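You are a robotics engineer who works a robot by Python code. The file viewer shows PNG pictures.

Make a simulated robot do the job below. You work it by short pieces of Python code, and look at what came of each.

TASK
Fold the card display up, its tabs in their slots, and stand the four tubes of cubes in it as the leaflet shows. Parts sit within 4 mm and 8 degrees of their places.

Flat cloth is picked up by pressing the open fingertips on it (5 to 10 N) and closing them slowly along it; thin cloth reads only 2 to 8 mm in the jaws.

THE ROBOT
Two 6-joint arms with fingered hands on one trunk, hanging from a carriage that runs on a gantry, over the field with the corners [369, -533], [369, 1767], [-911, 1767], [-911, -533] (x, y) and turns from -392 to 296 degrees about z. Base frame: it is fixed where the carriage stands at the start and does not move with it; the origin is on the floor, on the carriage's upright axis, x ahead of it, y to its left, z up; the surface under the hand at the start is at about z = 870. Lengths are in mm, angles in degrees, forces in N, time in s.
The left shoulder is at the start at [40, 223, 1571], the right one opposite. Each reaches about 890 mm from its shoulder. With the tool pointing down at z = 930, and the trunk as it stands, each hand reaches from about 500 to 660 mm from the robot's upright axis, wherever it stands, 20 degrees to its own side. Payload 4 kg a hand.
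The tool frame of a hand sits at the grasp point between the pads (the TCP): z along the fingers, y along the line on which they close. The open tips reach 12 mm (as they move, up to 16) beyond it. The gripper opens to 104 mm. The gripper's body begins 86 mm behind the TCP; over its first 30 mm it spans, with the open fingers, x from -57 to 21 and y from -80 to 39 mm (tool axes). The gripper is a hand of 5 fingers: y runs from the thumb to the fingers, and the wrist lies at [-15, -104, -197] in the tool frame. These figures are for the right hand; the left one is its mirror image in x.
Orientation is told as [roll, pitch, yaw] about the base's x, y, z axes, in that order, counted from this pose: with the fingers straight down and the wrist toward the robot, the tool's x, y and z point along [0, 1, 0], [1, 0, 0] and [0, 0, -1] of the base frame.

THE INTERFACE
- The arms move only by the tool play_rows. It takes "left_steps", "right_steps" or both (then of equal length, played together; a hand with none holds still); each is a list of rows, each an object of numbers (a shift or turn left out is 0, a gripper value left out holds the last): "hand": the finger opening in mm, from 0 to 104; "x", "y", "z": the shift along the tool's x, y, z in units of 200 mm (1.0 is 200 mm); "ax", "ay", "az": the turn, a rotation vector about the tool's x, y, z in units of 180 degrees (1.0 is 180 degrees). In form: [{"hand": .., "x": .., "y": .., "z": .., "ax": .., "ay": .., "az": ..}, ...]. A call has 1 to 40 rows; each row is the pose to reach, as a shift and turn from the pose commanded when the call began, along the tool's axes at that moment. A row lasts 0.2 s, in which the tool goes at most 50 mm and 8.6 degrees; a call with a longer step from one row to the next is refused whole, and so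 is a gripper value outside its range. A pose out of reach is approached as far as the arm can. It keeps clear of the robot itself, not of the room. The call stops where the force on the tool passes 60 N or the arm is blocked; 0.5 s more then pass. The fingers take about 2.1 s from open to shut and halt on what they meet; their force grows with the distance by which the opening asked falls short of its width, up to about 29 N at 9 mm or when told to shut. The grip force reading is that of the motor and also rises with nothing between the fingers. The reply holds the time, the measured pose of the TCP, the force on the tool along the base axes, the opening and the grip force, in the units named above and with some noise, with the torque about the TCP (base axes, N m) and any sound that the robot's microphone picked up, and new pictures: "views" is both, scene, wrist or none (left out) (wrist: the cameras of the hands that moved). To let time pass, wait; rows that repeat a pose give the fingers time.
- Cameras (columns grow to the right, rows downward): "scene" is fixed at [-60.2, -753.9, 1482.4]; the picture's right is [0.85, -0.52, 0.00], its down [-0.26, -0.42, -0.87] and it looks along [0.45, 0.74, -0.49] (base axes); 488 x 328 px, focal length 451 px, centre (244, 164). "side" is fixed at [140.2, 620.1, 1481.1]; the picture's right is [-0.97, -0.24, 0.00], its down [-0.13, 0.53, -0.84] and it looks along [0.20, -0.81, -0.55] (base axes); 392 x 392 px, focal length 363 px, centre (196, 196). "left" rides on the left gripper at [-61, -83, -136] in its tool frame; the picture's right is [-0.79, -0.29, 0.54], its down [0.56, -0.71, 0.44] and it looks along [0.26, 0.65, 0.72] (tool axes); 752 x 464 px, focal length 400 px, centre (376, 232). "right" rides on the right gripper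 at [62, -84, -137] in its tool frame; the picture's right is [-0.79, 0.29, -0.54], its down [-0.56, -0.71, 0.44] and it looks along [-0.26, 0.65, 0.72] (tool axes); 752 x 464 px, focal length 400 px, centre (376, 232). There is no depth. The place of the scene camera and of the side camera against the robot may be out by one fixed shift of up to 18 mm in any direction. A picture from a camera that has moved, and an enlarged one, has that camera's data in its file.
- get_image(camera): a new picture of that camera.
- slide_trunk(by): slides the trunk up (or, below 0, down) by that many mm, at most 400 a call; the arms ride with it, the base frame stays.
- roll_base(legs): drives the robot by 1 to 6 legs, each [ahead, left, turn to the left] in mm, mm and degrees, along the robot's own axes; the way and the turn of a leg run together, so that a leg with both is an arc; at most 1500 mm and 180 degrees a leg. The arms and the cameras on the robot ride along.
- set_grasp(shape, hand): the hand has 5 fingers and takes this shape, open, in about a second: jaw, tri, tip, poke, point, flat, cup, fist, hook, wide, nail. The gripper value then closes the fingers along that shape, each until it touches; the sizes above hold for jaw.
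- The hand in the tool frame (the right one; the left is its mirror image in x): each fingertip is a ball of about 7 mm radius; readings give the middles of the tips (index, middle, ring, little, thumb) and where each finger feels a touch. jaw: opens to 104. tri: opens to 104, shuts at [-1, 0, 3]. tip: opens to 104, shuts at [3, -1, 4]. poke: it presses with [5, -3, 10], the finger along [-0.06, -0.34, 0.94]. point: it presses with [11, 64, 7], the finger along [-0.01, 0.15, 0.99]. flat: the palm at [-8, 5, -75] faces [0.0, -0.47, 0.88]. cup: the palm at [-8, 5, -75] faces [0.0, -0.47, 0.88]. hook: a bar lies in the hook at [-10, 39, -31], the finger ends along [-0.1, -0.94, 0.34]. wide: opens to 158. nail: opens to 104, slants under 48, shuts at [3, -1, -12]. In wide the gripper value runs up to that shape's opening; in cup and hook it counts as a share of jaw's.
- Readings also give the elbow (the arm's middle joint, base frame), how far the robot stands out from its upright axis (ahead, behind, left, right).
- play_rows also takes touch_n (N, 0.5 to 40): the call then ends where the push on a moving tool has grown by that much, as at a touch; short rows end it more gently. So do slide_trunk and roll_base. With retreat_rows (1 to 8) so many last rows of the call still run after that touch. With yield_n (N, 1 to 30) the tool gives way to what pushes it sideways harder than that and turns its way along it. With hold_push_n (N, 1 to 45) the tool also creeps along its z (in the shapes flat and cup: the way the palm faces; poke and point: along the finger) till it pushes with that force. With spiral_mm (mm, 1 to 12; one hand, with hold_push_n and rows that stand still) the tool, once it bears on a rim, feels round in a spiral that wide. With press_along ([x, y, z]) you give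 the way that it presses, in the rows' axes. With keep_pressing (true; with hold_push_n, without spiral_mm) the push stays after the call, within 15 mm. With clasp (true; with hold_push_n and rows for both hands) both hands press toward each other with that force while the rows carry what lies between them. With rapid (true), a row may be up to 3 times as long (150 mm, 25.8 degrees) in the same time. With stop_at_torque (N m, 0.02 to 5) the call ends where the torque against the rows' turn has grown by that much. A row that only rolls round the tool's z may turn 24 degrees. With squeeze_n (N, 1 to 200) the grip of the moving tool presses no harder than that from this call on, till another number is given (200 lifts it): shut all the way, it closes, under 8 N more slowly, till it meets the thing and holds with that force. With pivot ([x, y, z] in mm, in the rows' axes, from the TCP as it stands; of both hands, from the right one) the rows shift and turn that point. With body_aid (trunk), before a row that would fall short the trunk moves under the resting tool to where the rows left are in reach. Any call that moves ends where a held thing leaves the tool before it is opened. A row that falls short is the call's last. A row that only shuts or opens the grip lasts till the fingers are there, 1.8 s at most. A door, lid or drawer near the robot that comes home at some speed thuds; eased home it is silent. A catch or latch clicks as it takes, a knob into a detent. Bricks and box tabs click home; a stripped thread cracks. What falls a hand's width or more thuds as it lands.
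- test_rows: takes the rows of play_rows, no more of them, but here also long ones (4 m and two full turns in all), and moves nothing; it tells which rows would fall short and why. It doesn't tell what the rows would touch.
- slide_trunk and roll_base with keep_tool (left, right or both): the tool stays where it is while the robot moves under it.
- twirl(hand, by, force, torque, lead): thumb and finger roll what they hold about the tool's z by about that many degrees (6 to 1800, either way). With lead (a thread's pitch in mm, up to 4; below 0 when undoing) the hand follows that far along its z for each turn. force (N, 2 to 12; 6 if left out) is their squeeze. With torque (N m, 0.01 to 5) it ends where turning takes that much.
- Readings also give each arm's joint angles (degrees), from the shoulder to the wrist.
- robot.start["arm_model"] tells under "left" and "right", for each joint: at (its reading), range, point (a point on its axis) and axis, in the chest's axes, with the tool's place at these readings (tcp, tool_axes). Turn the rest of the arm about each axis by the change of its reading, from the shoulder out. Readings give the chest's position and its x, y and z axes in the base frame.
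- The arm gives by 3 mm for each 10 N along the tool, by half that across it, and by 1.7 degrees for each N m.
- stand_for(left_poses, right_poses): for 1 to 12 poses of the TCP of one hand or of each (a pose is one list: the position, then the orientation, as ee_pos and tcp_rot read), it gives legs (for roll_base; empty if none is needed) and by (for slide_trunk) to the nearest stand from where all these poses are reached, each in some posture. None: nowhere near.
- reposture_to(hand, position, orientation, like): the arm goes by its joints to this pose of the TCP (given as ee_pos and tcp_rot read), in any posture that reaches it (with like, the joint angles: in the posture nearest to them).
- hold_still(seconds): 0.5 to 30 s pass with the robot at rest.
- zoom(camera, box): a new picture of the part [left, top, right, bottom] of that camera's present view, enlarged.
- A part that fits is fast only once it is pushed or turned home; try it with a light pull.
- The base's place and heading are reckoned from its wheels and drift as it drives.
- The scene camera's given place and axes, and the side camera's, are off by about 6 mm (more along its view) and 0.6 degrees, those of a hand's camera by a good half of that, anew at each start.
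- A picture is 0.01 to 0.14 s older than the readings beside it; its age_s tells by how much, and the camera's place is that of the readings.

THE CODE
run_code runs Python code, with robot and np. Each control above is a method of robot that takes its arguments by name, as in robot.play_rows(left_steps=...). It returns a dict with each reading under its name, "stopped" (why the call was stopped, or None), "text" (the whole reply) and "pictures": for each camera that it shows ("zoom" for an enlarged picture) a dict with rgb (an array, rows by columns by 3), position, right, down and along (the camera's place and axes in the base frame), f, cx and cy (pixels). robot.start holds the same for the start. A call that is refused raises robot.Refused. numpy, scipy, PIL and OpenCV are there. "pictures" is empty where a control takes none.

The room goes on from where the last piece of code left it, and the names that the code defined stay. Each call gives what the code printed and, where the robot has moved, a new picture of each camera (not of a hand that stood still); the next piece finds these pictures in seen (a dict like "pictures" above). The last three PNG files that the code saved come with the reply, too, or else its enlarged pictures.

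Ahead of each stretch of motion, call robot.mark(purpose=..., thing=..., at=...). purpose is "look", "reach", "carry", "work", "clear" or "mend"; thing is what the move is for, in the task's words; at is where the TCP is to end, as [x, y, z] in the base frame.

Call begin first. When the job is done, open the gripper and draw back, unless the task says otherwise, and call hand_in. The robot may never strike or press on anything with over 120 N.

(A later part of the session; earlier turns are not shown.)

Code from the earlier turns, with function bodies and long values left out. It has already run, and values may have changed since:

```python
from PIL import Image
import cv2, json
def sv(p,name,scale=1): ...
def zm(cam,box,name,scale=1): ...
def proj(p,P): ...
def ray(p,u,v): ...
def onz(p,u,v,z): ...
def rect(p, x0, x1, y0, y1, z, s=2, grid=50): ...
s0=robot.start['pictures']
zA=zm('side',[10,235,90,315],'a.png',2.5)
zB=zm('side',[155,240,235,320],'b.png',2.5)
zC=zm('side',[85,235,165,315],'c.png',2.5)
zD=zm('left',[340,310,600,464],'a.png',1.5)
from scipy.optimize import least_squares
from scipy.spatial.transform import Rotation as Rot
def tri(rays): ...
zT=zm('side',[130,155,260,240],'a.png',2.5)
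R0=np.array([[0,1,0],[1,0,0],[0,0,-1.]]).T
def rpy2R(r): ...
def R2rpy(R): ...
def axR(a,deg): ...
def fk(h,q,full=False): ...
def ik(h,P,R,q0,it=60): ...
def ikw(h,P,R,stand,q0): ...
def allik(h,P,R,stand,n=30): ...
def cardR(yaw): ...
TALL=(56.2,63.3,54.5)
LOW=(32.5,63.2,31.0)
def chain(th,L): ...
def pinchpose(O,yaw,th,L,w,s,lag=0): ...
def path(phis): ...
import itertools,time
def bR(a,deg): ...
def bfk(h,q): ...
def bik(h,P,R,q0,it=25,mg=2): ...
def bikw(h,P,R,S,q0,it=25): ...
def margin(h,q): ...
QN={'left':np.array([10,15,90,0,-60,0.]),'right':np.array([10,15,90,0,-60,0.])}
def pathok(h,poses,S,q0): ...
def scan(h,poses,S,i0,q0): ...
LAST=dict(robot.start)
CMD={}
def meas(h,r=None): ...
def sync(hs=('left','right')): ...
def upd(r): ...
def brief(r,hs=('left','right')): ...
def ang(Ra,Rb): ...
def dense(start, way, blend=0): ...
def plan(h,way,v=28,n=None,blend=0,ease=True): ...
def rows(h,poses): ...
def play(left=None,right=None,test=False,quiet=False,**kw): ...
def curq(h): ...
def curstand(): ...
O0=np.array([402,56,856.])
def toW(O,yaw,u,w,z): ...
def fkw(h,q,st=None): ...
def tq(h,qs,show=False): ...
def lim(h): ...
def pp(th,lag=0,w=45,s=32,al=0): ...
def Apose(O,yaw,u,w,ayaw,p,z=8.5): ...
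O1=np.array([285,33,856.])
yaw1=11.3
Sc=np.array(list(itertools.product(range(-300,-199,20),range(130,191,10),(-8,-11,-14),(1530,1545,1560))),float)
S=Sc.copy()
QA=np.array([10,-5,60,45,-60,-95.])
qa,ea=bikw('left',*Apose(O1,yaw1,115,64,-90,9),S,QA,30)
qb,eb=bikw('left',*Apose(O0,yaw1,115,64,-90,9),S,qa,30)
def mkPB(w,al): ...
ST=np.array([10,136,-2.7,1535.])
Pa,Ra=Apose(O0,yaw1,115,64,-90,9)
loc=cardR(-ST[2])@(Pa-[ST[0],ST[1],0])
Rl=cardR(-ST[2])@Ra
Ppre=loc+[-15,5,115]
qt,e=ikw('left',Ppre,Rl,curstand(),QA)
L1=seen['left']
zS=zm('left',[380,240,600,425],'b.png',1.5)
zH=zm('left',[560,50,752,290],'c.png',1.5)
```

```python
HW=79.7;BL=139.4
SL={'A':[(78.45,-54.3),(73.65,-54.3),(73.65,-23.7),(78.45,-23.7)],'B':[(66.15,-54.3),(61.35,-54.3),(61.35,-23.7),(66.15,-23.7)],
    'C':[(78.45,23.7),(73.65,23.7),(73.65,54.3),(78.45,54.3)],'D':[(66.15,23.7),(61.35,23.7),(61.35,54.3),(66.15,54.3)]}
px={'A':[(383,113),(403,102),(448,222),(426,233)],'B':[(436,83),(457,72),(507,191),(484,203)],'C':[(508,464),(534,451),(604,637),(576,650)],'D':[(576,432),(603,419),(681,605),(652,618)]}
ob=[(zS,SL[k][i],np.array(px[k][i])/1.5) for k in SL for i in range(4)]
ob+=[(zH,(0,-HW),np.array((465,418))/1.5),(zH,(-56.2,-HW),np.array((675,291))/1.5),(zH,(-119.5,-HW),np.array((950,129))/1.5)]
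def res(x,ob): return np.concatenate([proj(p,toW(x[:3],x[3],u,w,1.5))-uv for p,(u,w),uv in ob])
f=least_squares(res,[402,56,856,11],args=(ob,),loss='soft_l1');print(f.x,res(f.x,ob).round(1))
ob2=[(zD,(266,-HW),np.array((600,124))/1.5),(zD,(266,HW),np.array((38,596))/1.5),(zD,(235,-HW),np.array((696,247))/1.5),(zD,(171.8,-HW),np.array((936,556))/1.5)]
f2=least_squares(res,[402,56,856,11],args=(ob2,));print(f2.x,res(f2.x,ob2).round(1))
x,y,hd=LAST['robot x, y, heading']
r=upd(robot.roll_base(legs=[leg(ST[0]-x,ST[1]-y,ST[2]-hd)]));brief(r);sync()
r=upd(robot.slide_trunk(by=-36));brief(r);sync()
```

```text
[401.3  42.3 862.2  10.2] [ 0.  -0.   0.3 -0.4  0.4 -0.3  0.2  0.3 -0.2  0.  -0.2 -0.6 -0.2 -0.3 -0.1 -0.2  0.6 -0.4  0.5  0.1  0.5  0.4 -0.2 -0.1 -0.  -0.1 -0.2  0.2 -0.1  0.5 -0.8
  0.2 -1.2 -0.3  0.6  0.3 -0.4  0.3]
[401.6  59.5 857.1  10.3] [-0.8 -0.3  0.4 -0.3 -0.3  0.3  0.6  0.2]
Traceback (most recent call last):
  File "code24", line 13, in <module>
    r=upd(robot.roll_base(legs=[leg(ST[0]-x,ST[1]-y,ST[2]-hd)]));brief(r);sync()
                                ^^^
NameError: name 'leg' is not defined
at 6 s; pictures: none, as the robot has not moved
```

```python
def leg(dx,dy,dth):
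    h=LAST['robot x, y, heading'][2];v=cardR(-(h+dth/2))@np.array([dx,dy,0.]);t=np.radians(dth)
    k=1 if abs(t)<1e-6 else (t/2)/np.sin(t/2)
    return [float(v[0]*k),float(v[1]*k),float(dth)]
ST=np.array([10,132,-3,1535.])
x,y,hd=LAST['robot x, y, heading']
r=upd(robot.roll_base(legs=[leg(ST[0]-x,ST[1]-y,ST[2]-hd)]));brief(r);sync()
r=upd(robot.slide_trunk(by=-36));brief(r);sync()
```

```text
t 7.3 stopped: None
  left [486.4, 201.7, 968.4] [-0.1, -9.2, -79.2] F [0.2, -0.4, 0.4] M [0.02, 0.01, 0.01] w 96.0 gf 0.0 q [13.6, -4.3, 0.0, 72.3, 41.6, -76.1, -82.1]
  right [487.6, -269.3, 1116.3] [0.1, 0.0, -3.3] F [-0.4, 0.3, 0.0] M [-0.01, -0.02, 0.01] w 103.6 gf 0.0 q [2.8, 20.2, 0.0, 104.8, 17.7, -69.8, 5.3]
  | robot x, y, heading: [11.4, 130.5, -3.2]
  | chest position: [12.1, 131.8, 1571.1]
t 8.4 stopped: None
  left [486.5, 201.3, 934.2] [-0.2, -9.2, -79.2] F [-0.1, 0.5, -0.1] M [0.01, -0.01, -0.01] w 96.0 gf 0.1 q [13.6, -4.3, 0.0, 72.2, 41.6, -76.0, -82.1]
  right [488.8, -269.8, 1081.1] [0.1, 0.0, -3.3] F [-1.4, 0.4, -0.6] M [0.05, 0.0, 0.03] w 103.6 gf 0.0 q [2.8, 20.1, 0.0, 104.7, 17.6, -69.8, 5.3]
  | robot x, y, heading: [11.7, 129.3, -3.1]
  | chest position: [10.9, 131.0, 1535.3]
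at 8 s; pictures: scene, right, left, side
```

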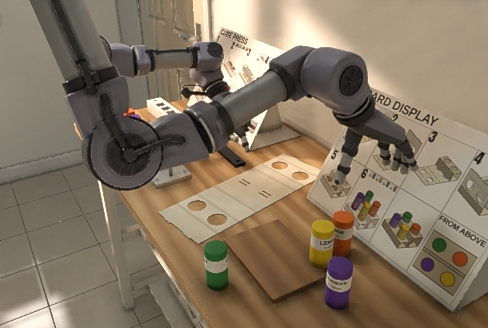

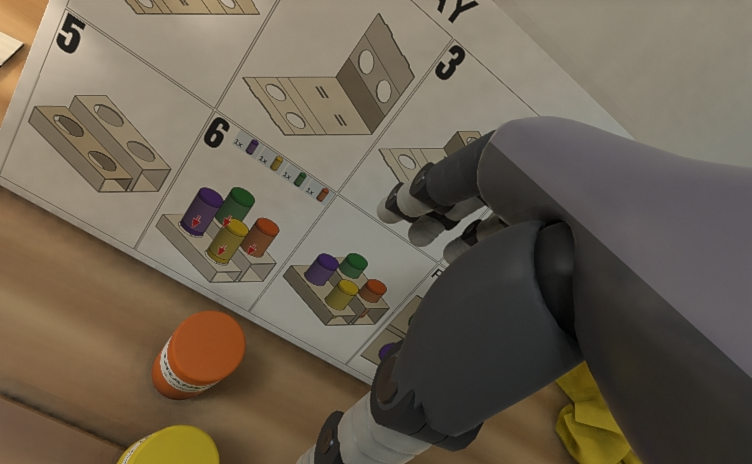

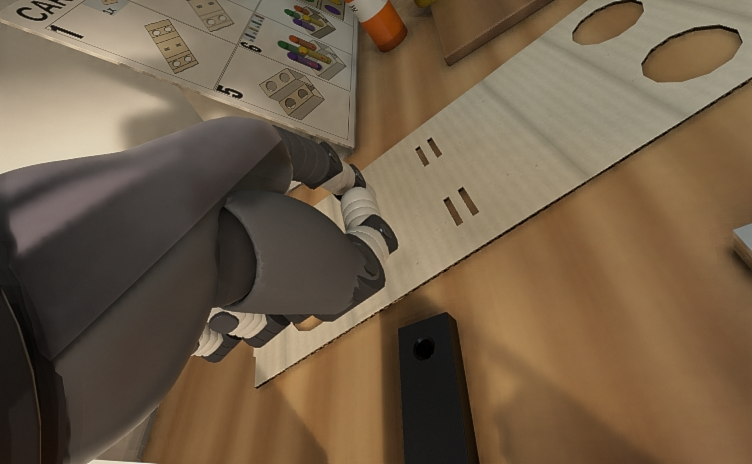

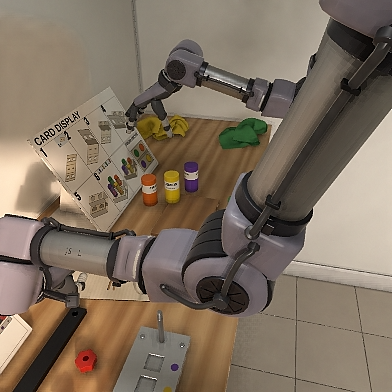

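```python
TH=1.5
def holes(c):
    a=np.radians(15+30*np.arange(13));return [np.c_[c+23.3*np.cos(a),w+23.3*np.sin(a)] for w in (-39,39)]
def endline(L):
    return np.array([(L,-HW),(L,-53.7),(L+3,-51.5),(L+3,-26.5),(L,-24.5),(L,24.5),(L+3,26.5),(L+3,51.5),(L,53.7),(L,HW)])
def panels(tht,thl):
    # card frame: u from the tall crease toward the low flap; returns (origin,dir,inner normal,length,lines)
    out=[(np.zeros(3),np.array([1.,0,0]),np.array([0,0,1.]),BL,[np.array(v+[v[0]]) for v in SL.values()])]
    for sg,o,th,L in ((-1,np.zeros(3),tht,TALL),(1,np.array([BL,0,0]),thl,LOW)):
        a=0
        for k in range(3):
            a+=np.radians(th[k]);d=np.array([sg*np.cos(a),0,np.sin(a)]);n=np.array([-sg*np.sin(a),0,np.cos(a)])
            out.append((o,d,n,L[k],[[],holes(L[k]/2),[endline(L[k])]][k]));o=o+d*L[k]
    return out
def cardsegs(x,campos,only=None):
    O,yaw=x[:3],x[3];Rc=cardR(yaw);c=Rc.T@(campos-O);segs=[];ey=np.array([0,1.,0])
    for j,(o,d,n,L,ls) in enumerate(panels(x[4:7],x[7:10])):
        if only is not None and j not in only: continue
        s=1 if (c-o)@n>0 else -1
        for l in ls+[np.array([(0,-HW),(L,-HW)]),np.array([(0,HW),(L,HW)])]:
            q=o+l[:,:1]*d+l[:,1:]*ey+s*TH*n
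            for a,b in zip(q[:-1],q[1:]): segs.append((j,a,b))
    return segs,c,Rc
def visible(x,pts,c,js):
    vis=np.ones(len(pts),bool)
    for j,(o,d,n,L,ls) in enumerate(panels(x[4:7],x[7:10])):
        den=(c-pts)@n;t=((o-pts)@n)/np.where(np.abs(den)<1e-9,1e-9,den);q=pts+t[:,None]*(c-pts)-o
        s=q@d;w=q[:,1];hit=(t*np.linalg.norm(c-pts,axis=1)>2.5)&(t<1)&(s>-1)&(s<L+1)&(np.abs(w)<HW+1)&(js!=j)
        if j in (2,5): hit&=np.hypot(s-L/2,np.abs(w)-39)>20
        vis&=~hit
    return vis
def cardpts(x,campos,step=3,only=None):
    segs,c,Rc=cardsegs(x,campos,only);P=[];T=[];J=[]
    for j,a,b in segs:
        n=max(int(round(np.linalg.norm(b-a)/step+0.013)),1);t=(np.arange(n)+.5)/n
        P.append(a+t[:,None]*(b-a));T.append(np.tile((b-a)/np.linalg.norm(b-a),(n,1)));J+=[j]*n
    P=np.vstack(P);T=np.vstack(T);J=np.array(J)
    return x[:3]+P@Rc.T,T@Rc.T,J,visible(x,P,c,J)
def overlay(p,x,name,scale=1.5,extra=()):
    im=np.ascontiguousarray(cv2.resize(p['rgb'],None,fx=scale,fy=scale,interpolation=cv2.INTER_CUBIC))
    P,T,J,v=cardpts(x,p['position'],2.5);v&=(P-p['position'])@p['along']>20
    for u in proj(p,P[v])*scale:
        if np.abs(u).max()<5000: cv2.circle(im,(int(u[0]*16),int(u[1]*16)),16,(0,255,255),-1,cv2.LINE_AA,4)
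    for q in extra:
        u=proj(p,q)*scale;cv2.drawMarker(im,(int(u[0]),int(u[1])),(255,0,0),cv2.MARKER_CROSS,12,1)
    Image.fromarray(im).save(name)
from scipy.ndimage import map_coordinates,gaussian_filter
def edgefit(ps,x0,free,ranges=(12,8,5,3,2),only=None,prior=None,verbose=True):
    x=np.array(x0,float);G=[gaussian_filter(p['rgb'].astype(float).mean(2),0.8) for p in ps];free=list(free)
    for rg in ranges:
        data=[]
        for p,g in zip(ps,G):
            P,T,J,v=cardpts(x,p['position'],3,only);uv=proj(p,P);t=proj(p,P+T*.5)-uv;t/=np.linalg.norm(t,axis=1,keepdims=True)+1e-9;n=np.c_[-t[:,1],t[:,0]]
            H,W=g.shape;v&=(uv[:,0]>rg+2)&(uv[:,0]<W-rg-2)&(uv[:,1]>rg+2)&(uv[:,1]<H-rg-2)&((P-p['position'])@p['along']>20)
            s=np.arange(-rg-.5,rg+.51,.5);q=uv[:,None]+s[None,:,None]*n[:,None]
            pr=map_coordinates(g,[q[...,1]-.5,q[...,0]-.5],order=1,mode='nearest');gr=np.abs(pr[:,2:]-pr[:,:-2]);gw=gr*np.exp(-(s[1:-1]/rg)**2*.7)
            k=gw.argmax(1);m=gr[np.arange(len(k)),k];v&=m>4
            data.append((p,v,uv+s[1:-1][k][:,None]*n,n))
        def rs(y):
            xx=x.copy();xx[free]=y;o=[]
            for p,v,tg,n in data:
                o.append(((proj(p,cardpts(xx,p['position'],3,only)[0])-tg)*n).sum(1)[v])
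            if prior is not None: o.append((y-np.array(x0,float)[free])/prior)
            return np.concatenate(o)
        f=least_squares(rs,x[free],loss='cauchy',f_scale=max(rg/4,.7),diff_step=1e-4);x[free]=f.x
    if verbose: print('fit',x.round(1).tolist(),'n',len(f.fun),'inl',int((np.abs(f.fun)<1).sum()))
    return x
L2=seen['left'];X0=np.array([401,46,859,10.5,0,0,0,0,0,0.])
xa=edgefit([L1],[401.3,42.3,862.2,10.2,0,0,0,0,0,0],range(4),(5,3,2))
xb=edgefit([L2],[401.3,42.3,862.2,10.2,0,0,0,0,0,0],range(4),(16,12,8,5,3,2))
overlay(L2,xb,'a.png')
zsc=zm('scene',[150,140,330,260],'b.png')
xs=edgefit([zsc],[404.8,51.9,854,11.2,0,0,0,0,0,0],range(4),(5,3,2));overlay(zsc,xs,'b.png',2)
print(LAST['left_fingertips'],LAST['left_ee_pos'],LAST['left_tcp_rot'])
```

```text
fit [401.3, 42.9, 863.0, 10.1, 0.0, 0.0, 0.0, 0.0, 0.0, 0.0] n 410 inl 405
fit [399.6, 41.2, 862.4, 10.1, 0.0, 0.0, 0.0, 0.0, 0.0, 0.0] n 444 inl 421
fit [408.7, 59.1, 847.0, 11.0, 0.0, 0.0, 0.0, 0.0, 0.0, 0.0] n 681 inl 671
[[-11.2, 62.4, 0.2], [9.8, -7.1, -56.3], [26.2, -9.3, -62.0], [42.3, -11.2, -67.3], [-18.0, 31.6, -27.3]] [486.5, 201.3, 934.2] [-0.2, -9.2, -79.2]
at 8 s; pictures: a.png, b.png
```

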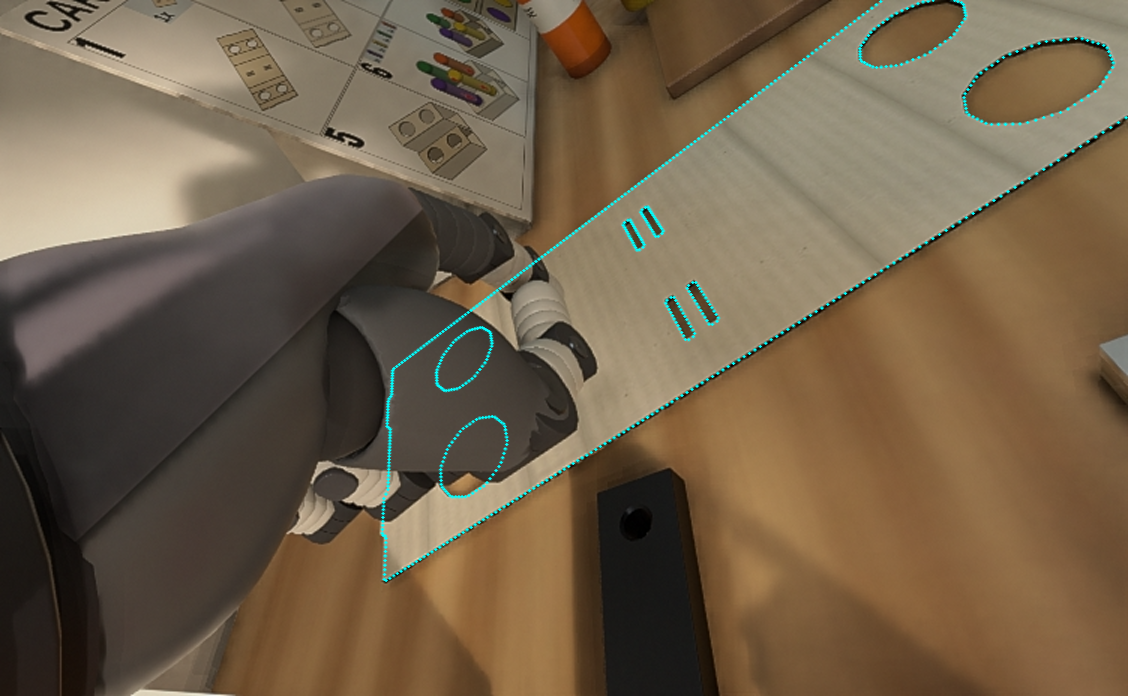

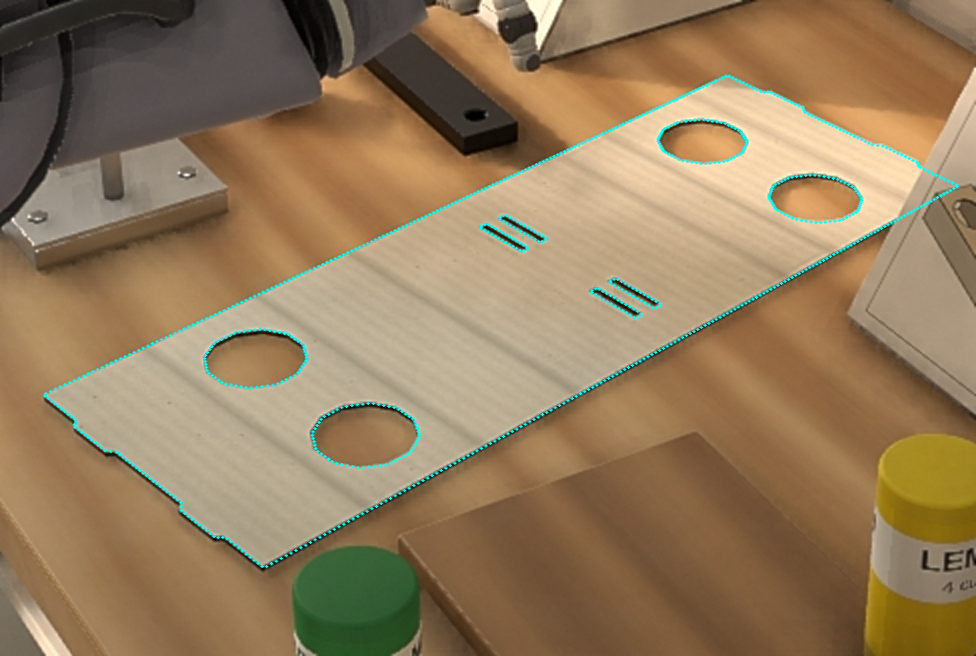

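```python
O0=np.array([401,47,858.5]);yaw1=10.5
O1=toW(O0,yaw1,-118,0,0)
def Bpose(u,z,phi,w=-45,al=30,O=None,yaw=None):
    O=O1 if O is None else O;yaw=yaw1 if yaw is None else yaw
    return toW(O,yaw,u,w,z),cardR(yaw)@axR([0,1,0],phi-90)@R0@axR([0,1,0],al)
def sim(h,poses,show=True,q=None,st=None):
    q=curq(h) if q is None else q;st=curstand() if st is None else st;out=[]
    for P_,R_,g in poses:
        q2,e=ikw(h,P_,R_,st,q);out.append(np.r_[q2,e,np.abs(q2-q).max()]);q=q2
    out=np.array(out)
    if show: print(out.round(0).astype(int))
    return out
wayB=[(*Bpose(20,190,90,-150,18),90),(*Bpose(-130,110,80,-70,30),70),(*Bpose(-190,55,58,-48),60),(*Bpose(-200,22,40),58)]
pB=plan('right',wayB,v=26,blend=40)
o=sim('right',pB)
play(right=pB,test=True)
Pa,Ra=Apose(O0,yaw1,115,60,-90,9,z=8.5+18)
pA=plan('left',[(Pa,Ra,None or 96)],n=len(pB));print(Pa,len(pB))
```

```text
[[   2   21  105   19  -70    6    0    1]
 [   0   21  108   20  -70    6    0    2]
 [  -4   21  111   22  -69    6    0    3]
 [  -7   20  114   24  -69    6    0    3]
 [ -10   20  117   25  -68    6    0    3]
 [ -13   20  120   27  -68    5    0    3]
 [ -16   19  122   29  -67    4    0    3]
 [ -19   18  124   30  -66    3    0    3]
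 [ -22   17  125   32  -65    1    0    3]
 [ -26   16  126   34  -63   -1    0    4]
 [ -30   16  127   36  -58   -3    0    5]
 [ -35   16  127   39  -53   -6    0    5]
 [ -39   17  126   43  -47  -10    0    5]
 [ -42   17  125   47  -43  -15    0    5]
 [ -45   17  124   53  -38  -21    0    6]
 [ -48   18  122   61  -35  -28    0    8]
 [ -50   19  119   71  -32  -37    0   10]
 [ -51   21  114   91  -28  -58    0   21]
 [ -50   23  106  117  -29  -85    0   26]
 [ -49   23   97  135  -36 -105    0   20]
 [ -46   21   87  143  -46 -117    0   13]
 [ -43   20   77  148  -56 -126    0   10]
 [ -38   18   66  150  -66 -132    0   11]
 [ -33   17   54  151  -76 -138    0   12]
 [ -28   16   44  151  -84 -141    0   10]
 [ -26   15   40  151  -86 -143    0    4]]
every row is in reach
right fingertips at the last pose, as now bent (base frame): [[128.0, -38.0, 927.0], [140.0, -53.0, 920.0], [149.0, -72.0, 916.0], [149.0, -103.0, 915.0], [59.0, -61.0, 834.0]]
[502.4 191.1 875. ] 26
at 8 s; pictures: scene, side
```

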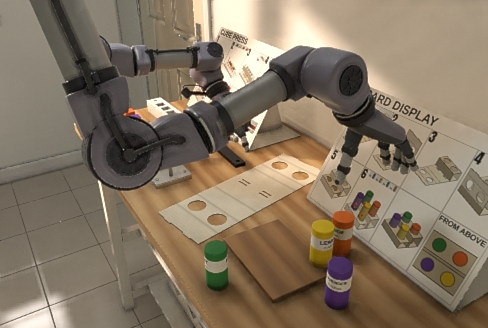

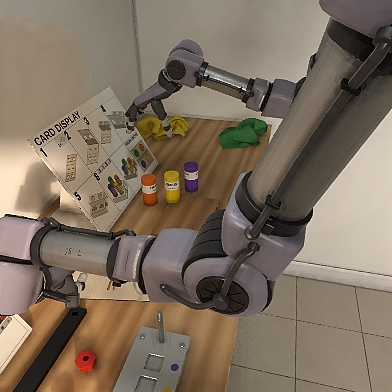

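```python
def nog(p): return [(a,b,None) for a,b,_ in p]
robot.mark(purpose='reach',thing='card display',at=[float(v) for v in Pa])
r=play(left=nog(pA),right=pB)
if not r['stopped']:
    Pa2,_=Apose(O0,yaw1,115,60,-90,9,z=8.5-12)
    r=play(left=nog(plan('left',[(Pa2,Ra,96)],n=10,ease=False)),touch_n=3)
    print(r['left_fingertips']);P_,R_=meas('left');print('tip',P_+R_@np.array(r['left_fingertips'][0]))
```

```text
left off target [ 0.2 -0.4  1.2] 0.4
right off target [-1.8 -0.   0.5] 0.2
t 14.9 stopped: None
  left [502.6, 190.7, 876.2] [-0.1, -9.2, -79.2] F [0.0, 0.3, -0.5] M [0.0, -0.03, 0.0] w 96.0 gf 0.0 q [23.5, -4.1, 0.0, 46.3, 46.1, -64.0, -93.5]
  right [94.7, -55.2, 881.0] [29.8, -49.9, 10.8] F [-0.2, 0.0, 0.0] M [-0.03, 0.02, -0.02] w 58.5 gf 0.1 q [-26.4, 15.6, 0.0, 40.7, 150.8, -86.1, -142.8]
  | left joints allow a turn about the tool's z of: [10.0, -40.0]
  | right joints allow a turn about the tool's z of: [30.0, -50.0]
  | robot x, y, heading: [11.7, 129.3, -3.1]
  | chest position: [10.8, 131.0, 1535.3]
left off target [ 2.1  0.2 22.8] 0.6
t 16.3 stopped: stopped in row 5 (left hand): the force on the tool changed by as much as was asked; the commanded pose now lies on the row's line, as far along as the tool got
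  left [504.5, 191.3, 867.8] [0.0, -9.4, -79.1] F [0.0, 0.2, 2.0] M [-0.08, 0.0, -0.02] w 96.0 gf 0.0 q [25.5, -3.8, 0.0, 41.5, 47.7, -62.3, -96.0]
  | left_touch: [[-12.1, 61.9, 5.0], -, -, -, -]
  | left joints allow a turn about the tool's z of: [10.0, -50.0]
  | robot x, y, heading: [11.7, 129.3, -3.1]
  | chest position: [11.0, 131.0, 1535.3]
  | stopped in row 5 (left hand): the force on the tool changed by as much as was asked; the commanded pose now lies on the row's line, as far along as the tool got
[[-12.7, 62.1, -0.3], [9.8, -7.1, -56.3], [26.2, -9.3, -62.0], [42.3, -11.2, -67.3], [-18.0, 31.6, -27.3]]
tip [503.6 128.8 878.2]
at 16 s; pictures: scene, right, left, side
```

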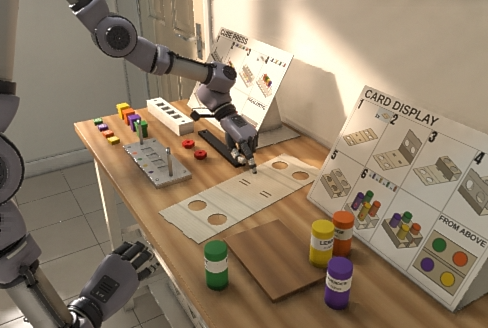

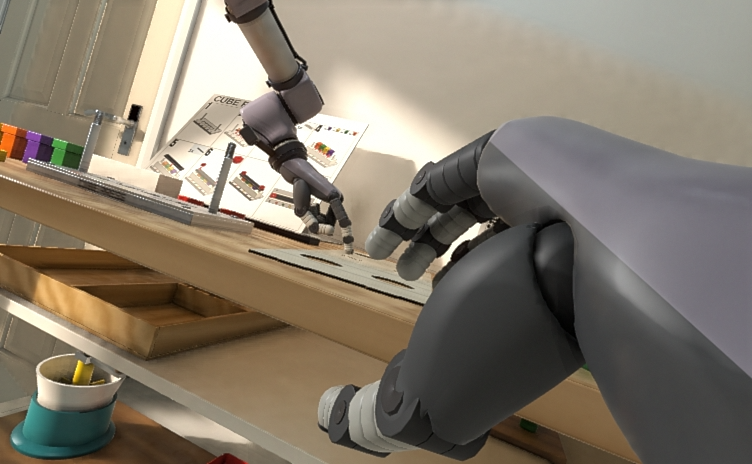

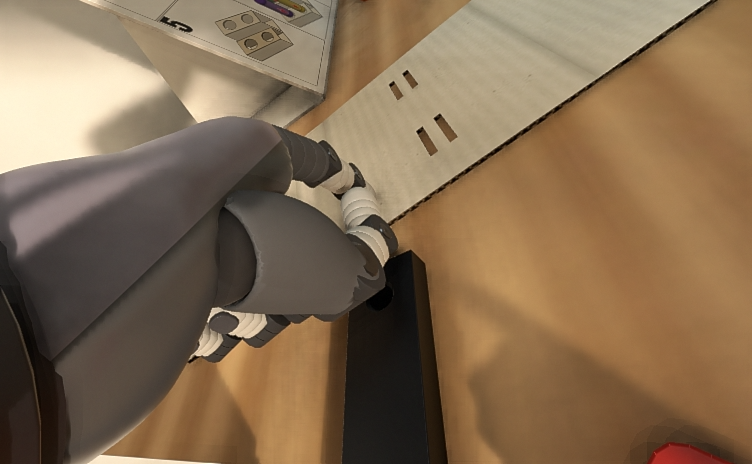

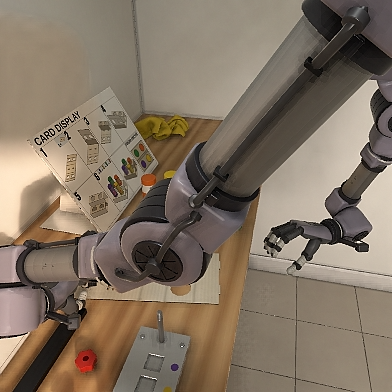

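```python
L3=seen['left'];R3=seen['right'];POSE3={h:meas(h) for h in ('left','right')}
def corr(p,x,rg=2,only=None):
    g=gaussian_filter(p['rgb'].astype(float).mean(2),0.8)
    P,T,J,v=cardpts(x,p['position'],3,only);uv=proj(p,P);t=proj(p,P+T*.5)-uv;t/=np.linalg.norm(t,axis=1,keepdims=True)+1e-9;n=np.c_[-t[:,1],t[:,0]]
    H,W=g.shape;v&=(uv[:,0]>rg+2)&(uv[:,0]<W-rg-2)&(uv[:,1]>rg+2)&(uv[:,1]<H-rg-2)
    s=np.arange(-rg-.5,rg+.51,.25);q=uv[:,None]+s[None,:,None]*n[:,None]
    pr=map_coordinates(g,[q[...,1]-.5,q[...,0]-.5],order=1,mode='nearest');gr=np.abs(pr[:,4:]-pr[:,:-4])
    k=gr.argmax(1);m=gr[np.arange(len(k)),k];v&=(m>5)&(np.abs(s[2:-2][k])<1.3)
    return ((P-x[:3])@cardR(x[3]))[v],(uv+s[2:-2][k][:,None]*n)[v],n[v]
FL=[0]*6
xc=edgefit([L3],[399.6,41.2,862.4,10.1]+FL,range(4),(12,8,5,3,2))
xd=edgefit([zD],[401.6,59.5,857.1,10.3]+FL,range(4),(5,3,2))
xside=edgefit([zA,zB,zC],[404.8,51.9,854,11.2]+FL,range(4),(3,2))
data=[('left',0,L1,xa),('left',1,L2,xb),('left',1,L3,xc),('left',0,zD,xd),('scene',0,zsc,xs),('side',0,zA,xside),('side',0,zB,xside),('side',0,zC,xside)]
data=[(c,e,p,corr(p,x)) for c,e,p,x in data]
def fixcam(p,d):
    A=np.c_[p['right'],p['down'],p['along']];q=dict(p);q['position']=p['position']+A@d[:3]
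    B=A@Rot.from_rotvec(np.radians(d[3:6])).as_matrix();q['right'],q['down'],q['along']=B.T;return q
def unpack(y):
    return y[:4],y[4],{'left':y[5:11],'scene':y[11:17],'side':y[17:23]},y[23:26],y[26:29]
def ba(y):
    x,s,ce,sh,od=unpack(y);o=[]
    for c,e,p,(m,tg,n) in data:
        q=fixcam(p,ce[c])
        if c!='left': q['position']=q['position']+sh
        P=x[:3]+s*m@cardR(x[3]).T
        if e==1: P=(P-[0,130,0])@cardR(od[2]).T+[od[0],od[1]+130,0]
        o.append(((proj(q,P)-tg)*n).sum(1)/(0.6*np.sqrt(len(m)/12)))
    o+=[ce['left']/[2,2,4,.3,.3,.3],ce['scene']/[4,4,8,.5,.5,.5],ce['side']/[4,4,8,.5,.5,.5],sh/10,od/[2,2,.2],[(x[2]-871)/.7]]
    return np.concatenate(o)
y0=np.r_[400,50,871,10.5,.962,np.zeros(24)]
f=least_squares(ba,y0);np.set_printoptions(precision=2);print(unpack(f.x),f.cost)
print(np.sqrt(np.diag(np.linalg.inv(f.jac.T@f.jac)))[:11]);BA=f.x.copy();np.set_printoptions(precision=1)
```

```text
fit [399.0, 41.8, 861.7, 10.0, 0.0, 0.0, 0.0, 0.0, 0.0, 0.0] n 254 inl 223
fit [401.3, 59.6, 858.4, 10.2, 0.0, 0.0, 0.0, 0.0, 0.0, 0.0] n 135 inl 113
fit [404.7, 52.1, 854.3, 11.2, 0.0, 0.0, 0.0, 0.0, 0.0, 0.0] n 707 inl 689
(array([392.56,  49.75, 870.64,  10.69]), np.float64(0.9958160572219312), {'left': array([  2.69,  -3.97, -13.79,  -0.43,  -0.09,  -0.32]), 'scene': array([-1.46, -0.36, -6.95,  0.2 , -0.1 ,  0.42]), 'side': array([-0.41, -1.18, -0.4 , -0.17,  0.24,  0.32])}, array([-8.8 , -5.13, 13.85]), array([-0.8 , -0.7 ,  0.03])) 63.203515193625975
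[0.58 0.65 0.67 0.19 0.   0.63 0.79 0.83 0.12 0.12 0.13]
at 16 s; pictures: none, as the robot has not moved
```

```python
def tipsW(h,r=None):
    r=r or LAST;P_,R_=meas(h,r);return P_+np.array(r[h+'_fingertips'])@R_.T
def drawtips(p,T,name,scale=1.5):
    im=np.ascontiguousarray(cv2.resize(p['rgb'],None,fx=scale,fy=scale,interpolation=cv2.INTER_CUBIC))
    for q in T:
        u=proj(p,q)*scale;d=(q-p['position'])@p['along'];cv2.circle(im,(int(u[0]),int(u[1])),int(7*p['f']/d*scale),(0,255,255),1,cv2.LINE_AA)
    Image.fromarray(im).save(name)
drawtips(s0['left'],tipsW('left',robot.start),'a.png')
z=zm('right',[230,170,500,460],'b.png');drawtips(z,tipsW('right'),'b.png');zR3=z
print(LAST['right_fingertips'])
z=zm('scene',[215,140,295,200],'c.png');drawtips(fixcam(z,BA[11:17])|{'position':fixcam(z,BA[11:17])['position']+BA[23:26]},tipsW('left'),'c.png',2)
```

```text
[[8.9, 35.9, 4.3], [-10.1, 35.5, 3.8], [-28.8, 36.3, 0.9], [-49.5, 32.3, -10.2], [0.8, -36.5, 3.2]]
at 16 s; pictures: a.png, b.png, c.png
```

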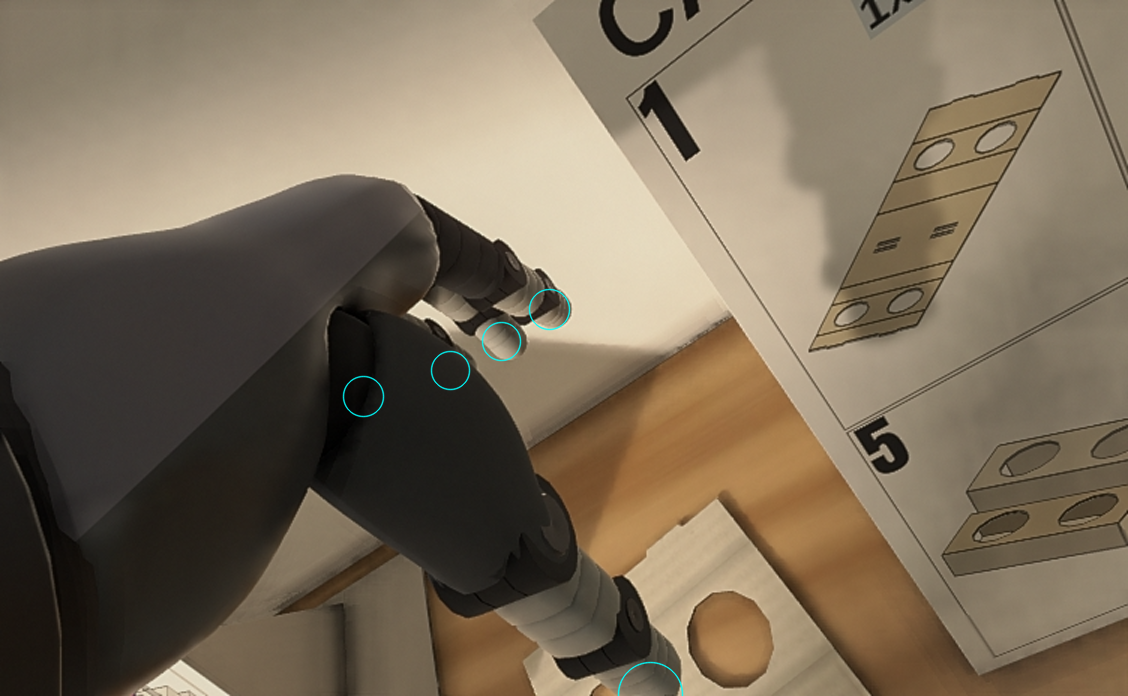

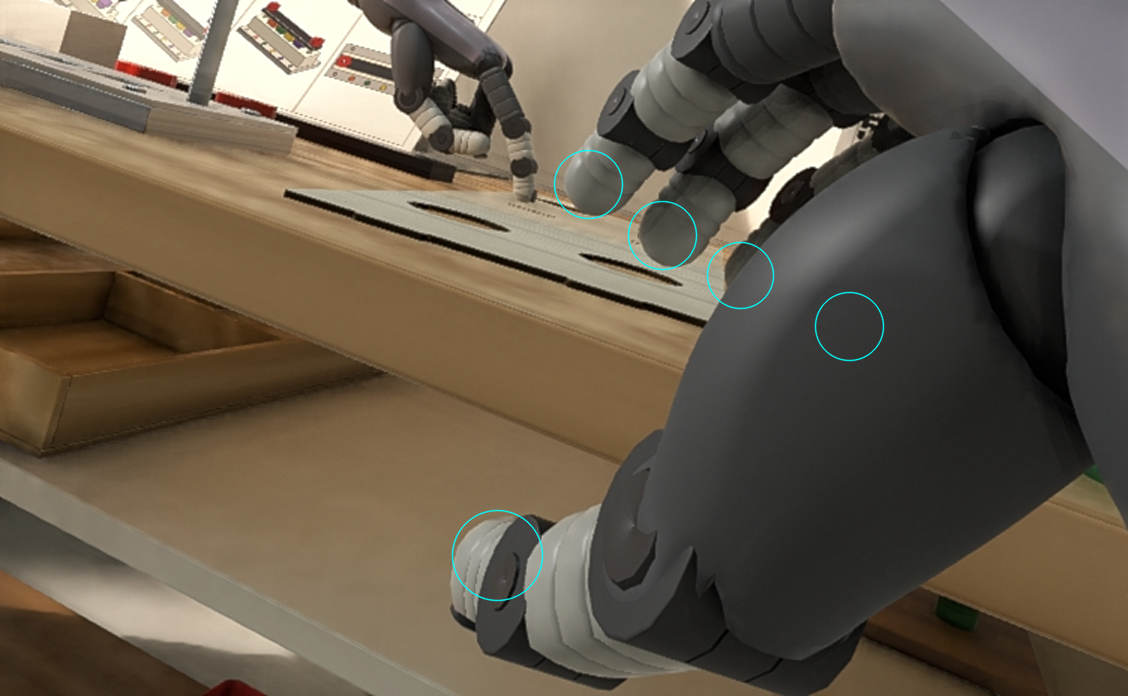

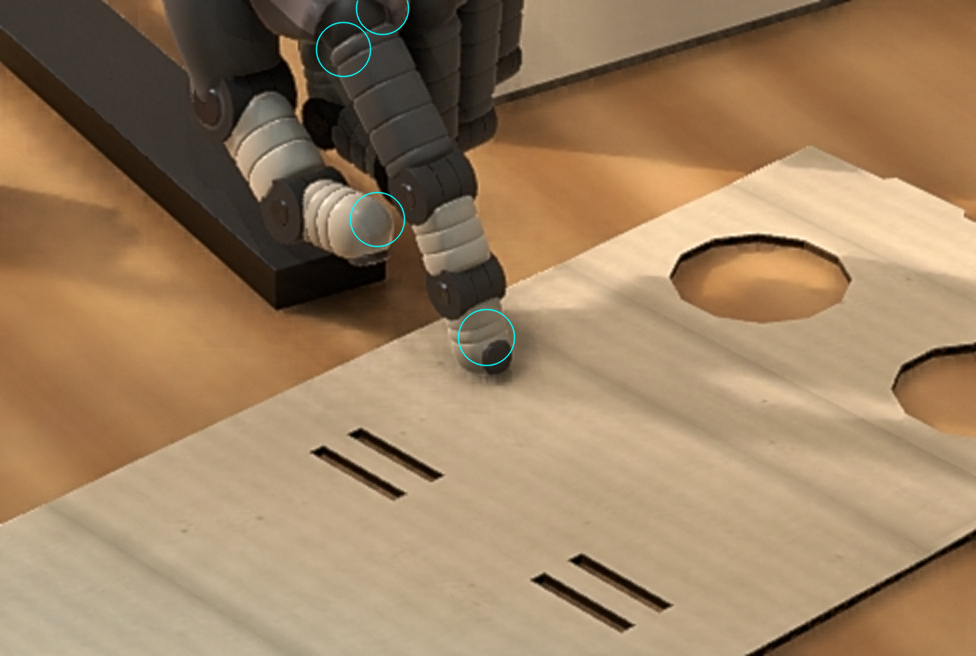

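```python
CE={'left':BA[5:11],'scene':BA[11:17],'side':BA[17:23],'right':np.zeros(6)};SH=BA[23:26]
def cal(p,cam):
    q=fixcam(p,CE[cam])
    if cam in('scene','side'): q['position']=q['position']+SH
    return q
def zc(cam,box,name=None,scale=1.5):
    z=robot.zoom(camera=cam,box=box);p=cal(z['pictures']['zoom'],cam)
    if name: sv(p,name,scale)
    return p
O0=np.array([392.6,49.8,871]);yaw1=10.7
P_,R_=CMD['left'];Pd=P_+cardR(yaw1)@np.array([-118,0,0])
robot.mark(purpose='work',thing='card display',at=[float(v) for v in Pd])
p=[(P_,R_,None)]*2+nog(plan('left',[(Pd,R_,96)],v=9))
r=play(left=p,hold_push_n=8,keep_pressing=True)
print(r['left_fingertips'])
z=zc('scene',[120,150,300,270])
X=edgefit([z],[277,28,871,10.7]+FL,[0,1,3],(16,12,8,5,3,2));overlay(z,X,'a.png',2)
```

```text
left off target [ 2.1 -2.2 -2.2] 0.9
t 20.4 stopped: None
  left [390.7, 167.2, 865.6] [0.1, -10.3, -79.0] F [3.6, -0.5, 8.8] M [-0.55, 0.02, 0.18] w 96.0 gf 0.0 q [1.1, -8.8, 0.0, 73.7, 40.3, -67.7, -89.9]
  | left_still pressing with: 8
  | left_touch: [[-12.6, 62.8, 4.0], -, -, -, -]
  | left joints allow a turn about the tool's z of: [60.0, -20.0]
  | robot x, y, heading: [11.6, 129.3, -3.1]
  | chest position: [11.2, 130.3, 1535.9]
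[[-11.2, 63.4, -1.1], [9.8, -7.1, -56.3], [26.2, -9.3, -62.0], [42.3, -11.2, -67.3], [-18.0, 31.6, -27.3]]
fit [284.4, 18.8, 871.0, 14.5, 0.0, 0.0, 0.0, 0.0, 0.0, 0.0] n 647 inl 610
at 20 s; pictures: scene, left, side, a.png
```

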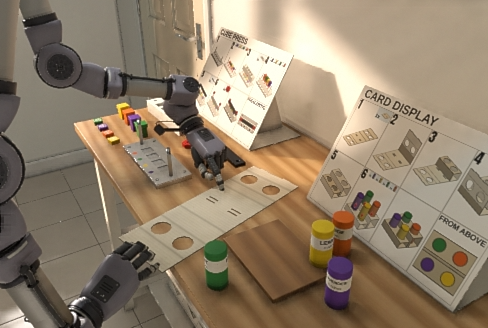

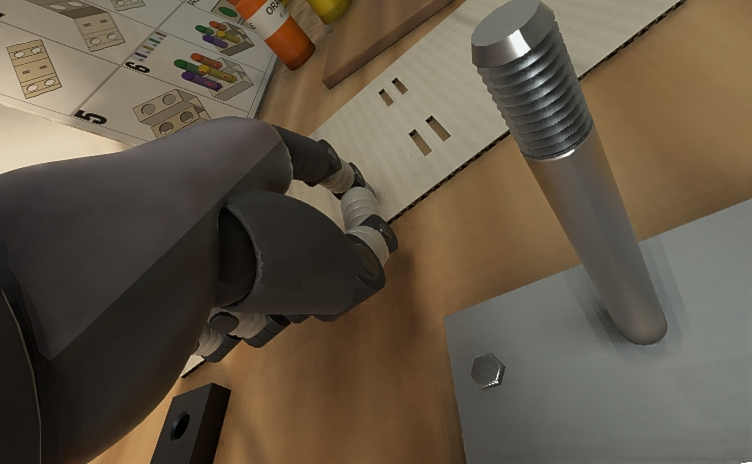

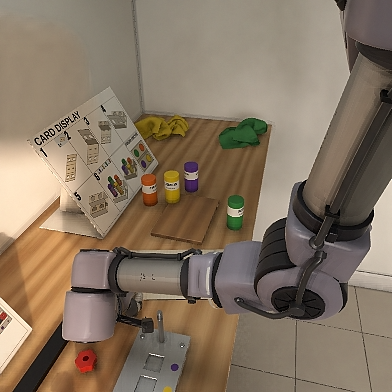

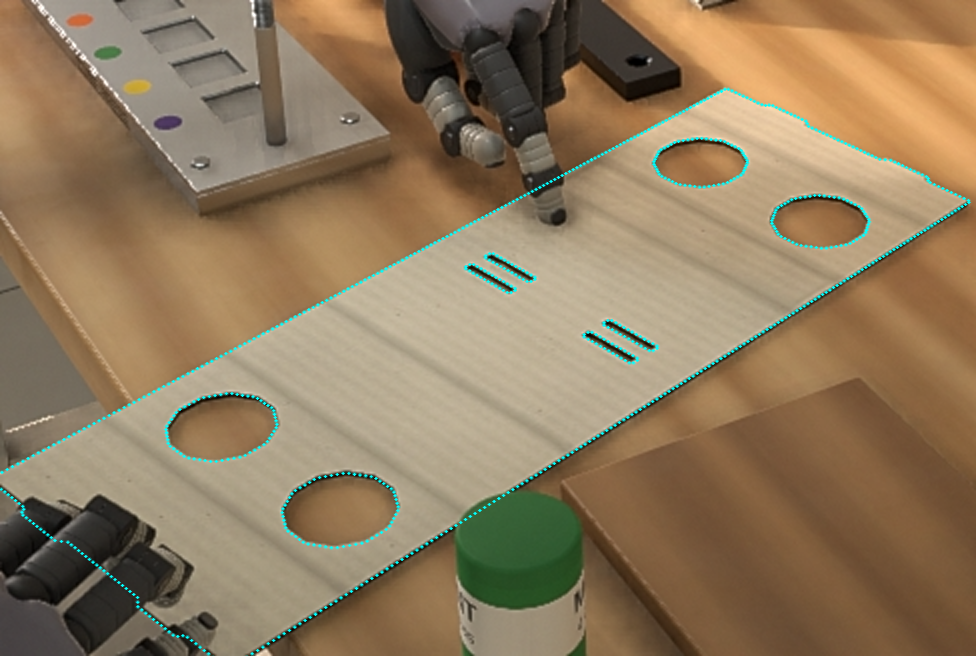

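```python
O1=X[:3].copy();yaw1=X[3]
pr=robot.get_image(camera='right')['pictures']['right'];R4=pr
xr=edgefit([pr],X,[0,1,2,3],(10,6,4,2));overlay(pr,X,'a.png')
z=zc('right',[100,170,480,400]);overlay(z,X,'b.png')
def inC(P): return cardR(yaw1).T@(np.asarray(P)-O1)
print([inC(t) for t in tipsW('right')],inC(tipsW('left')[0]))
ps=cal(seen['scene'],'scene');print('edge',onz(z0:=cal(zT,'side'),893/2.5,975/2.5,869.5),onz(cal(s0['side'],'side'),248,270,869.5))
for al,w in ((30,-42),(36,-42),(42,-42)):
    ph=list(range(40,181,10))
    poses=[(*Bpose(-140,-3,40,w,al),0)]+[(*pp((min(f/3,10),(f-min(f/3,10))/2,(f-min(f/3,10))/2),0,w,32,al),0) for f in ph]
    print(al);sim('right',poses)
```

```text
fit [293.7, 21.2, 871.9, 14.1, 0.0, 0.0, 0.0, 0.0, 0.0, 0.0] n 538 inl 425
[array([-178. ,  -17.3,   37.3]), array([-172.5,  -34.4,   31.2]), array([-168. ,  -52.5,   27.5]), array([-171.7,  -75.8,   24.1]), array([-222.5,  -21.9,  -20.2])] [125.1  55.7   7. ]
edge [162.  -49.9 869.5] [159.8 -21.8 869.5]
30
[[ -17   16   35  145  -85 -139    0   10]
 [ -34   20   69  150  -69 -130    0   34]
 [ -40   22   85  144  -52 -119    0   17]
 [ -44   23   99  128  -38  -99    0   20]
 [ -46   20  111   96  -33  -65    0   33]
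 [ -45   14  117   66  -40  -38    0   29]
 [ -41    9  120   49  -52  -22    0   18]
 [ -35    4  120   38  -66  -12    0   14]
 [ -28    0  118   29  -79   -6    0   13]
 [ -21   -3  114   23  -91   -1    0   12]
 [ -14   -6  107   17 -100    2    0    9]
 [  -7   -7   98   13 -107    6    0    9]
 [   0   -8   88   10 -112    9    0   11]
 [   7   -9   75    9 -114   13    3   13]
 [  15   -8   59    8 -114   16    6   16]
 [  26   -8   33    9 -111   19    0   25]]
36
[[  -6   16   18  139  -95 -139    0   23]
 [ -31   20   66  146  -74 -125    0   48]
 [ -37   22   82  141  -58 -113    0   16]
 [ -41   24   96  129  -44  -95    0   18]
 [ -43   22  107  104  -37  -67    0   28]
 [ -43   18  114   77  -41  -40    0   28]
 [ -39   13  117   59  -51  -21    0   18]
 [ -34    9  118   47  -64  -10    0   13]
 [ -28    5  117   38  -77   -2    0   13]
 [ -21    1  113   32  -89    3    0   12]
 [ -14   -2  107   26  -98    7    0   10]
 [  -8   -4   99   22 -106   11    0    8]
 [  -1   -5   89   18 -111   14    0   10]
 [   6   -6   77   16 -114   18    1   12]
 [  13   -6   62   15 -114   21    7   15]
 [  24   -6   39   14 -112   23    0   22]]
42
[[  -4   16   15  135  -99 -135   17   25]
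 [ 169   39    3  104  -81 -171 1474  173]
 [  60   94   67 -113  -49  -15 1240  217]
 [ -36   32   72 -163  -67 -104  290   96]
 [ -38   36   82 -163  -54  -89  306   15]
 [ -38   41   87 -163  -48  -71  345   18]
 [ -36   46   89 -163  -48  -55  391   17]
 [ -33   50   86 -163  -55  -44  436   10]
 [ -26   50   74 -163  -76  -38  502   21]
 [  -1   40   44 -163 -112    9  614   47]
 [ -38   65  103 -163  -30  -33  410   82]
 [  18   29    3 -163 -114   30  665  100]
 [  20   34    5 -163 -114   38  701    8]
 [  15   35   19 -162 -108   42  743   14]
 [   7   43   44 -163 -114   45  690   25]
 [  14   33    3 -163 -114   42  708   41]]
at 20 s; pictures: a.png, b.png
```

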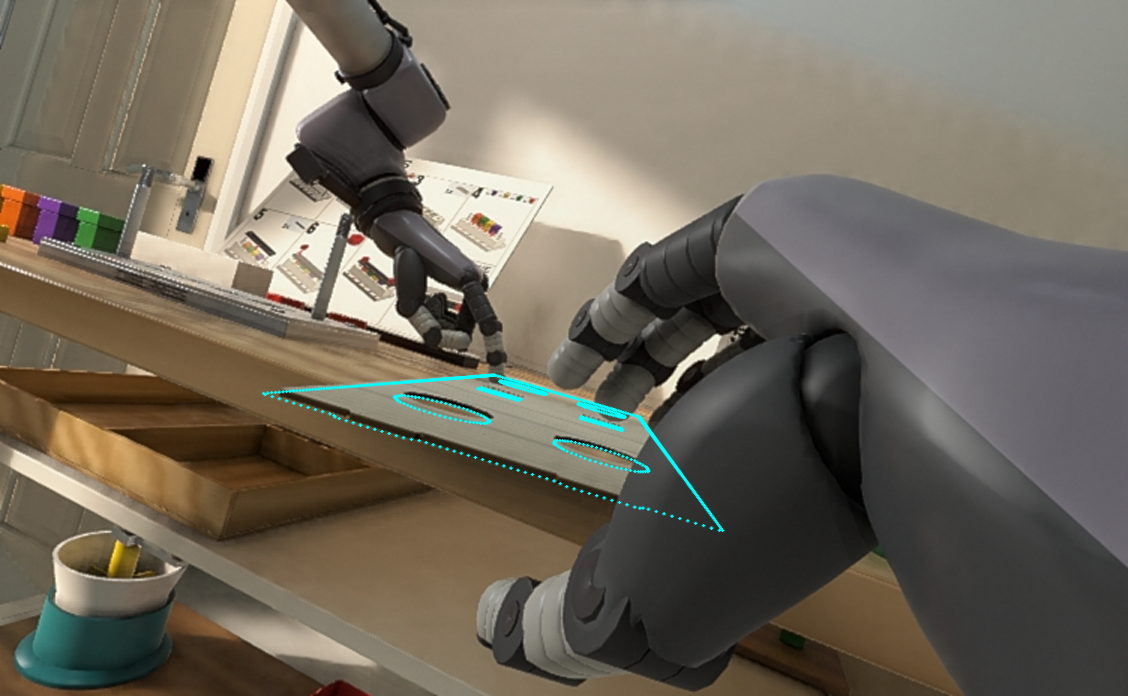

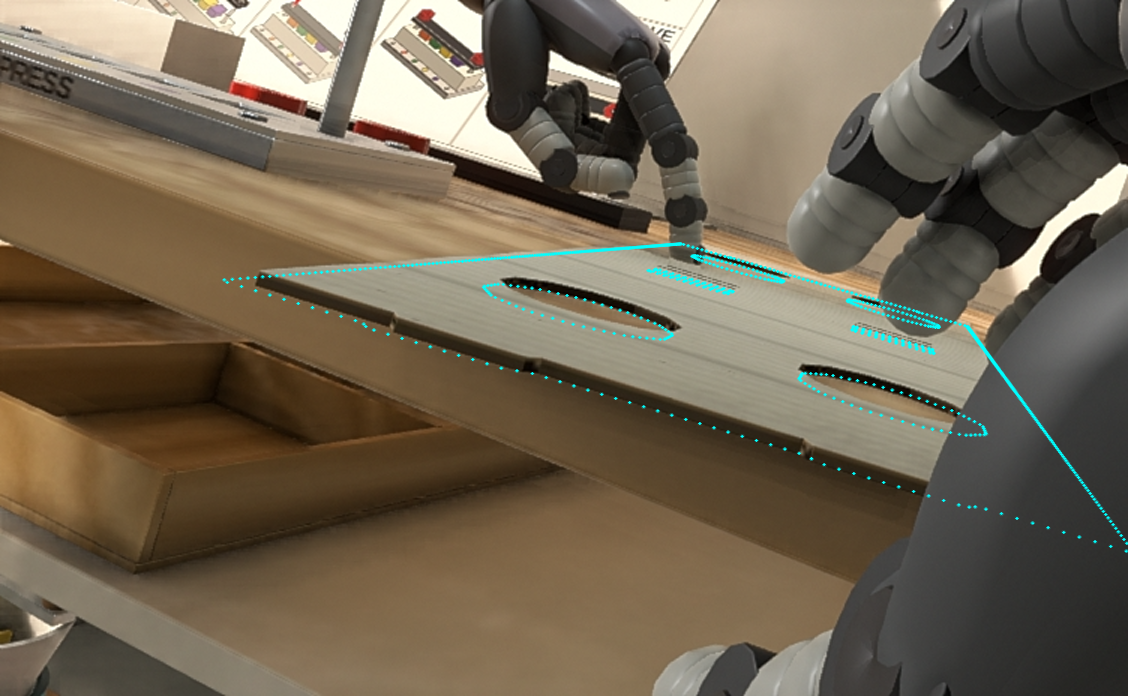

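```python
def zraw(cam,box): return robot.zoom(camera=cam,box=box)['pictures']['zoom']
zr5=zraw('right',[160,220,440,350]);zs5=zraw('scene',[120,150,300,270]);zl5=zraw('left',[300,40,540,230])
za=zraw('right',[320,180,440,290]);zb=zraw('scene',[195,160,255,200]);zd=zraw('side',[270,220,330,280])
T5={h:tipsW(h) for h in ('left','right')}
drawtips(za,np.vstack([T5['left'][[0,4]],T5['right']]),'a.png');drawtips(cal(zb,'scene'),T5['left'][[0,4]],'b.png',2)
ze=zraw('right',[290,360,420,460]);drawtips(ze,T5['right'],'c.png')
print(T5)
```

```text
{'left': array([[391.6, 104. , 878. ],
       [397. , 185.8, 919.7],
       [412.4, 192.1, 925. ],
       [427.7, 197.9, 929.9],
       [378. , 138. , 898.1]]), 'right': array([[116.4, -42.4, 908.3],
       [126. , -57.7, 902.2],
       [134.9, -74. , 898.5],
       [137.1, -97.5, 895.1],
       [ 74.5, -58.1, 850.8]])}
at 20 s; pictures: a.png, b.png, c.png
```

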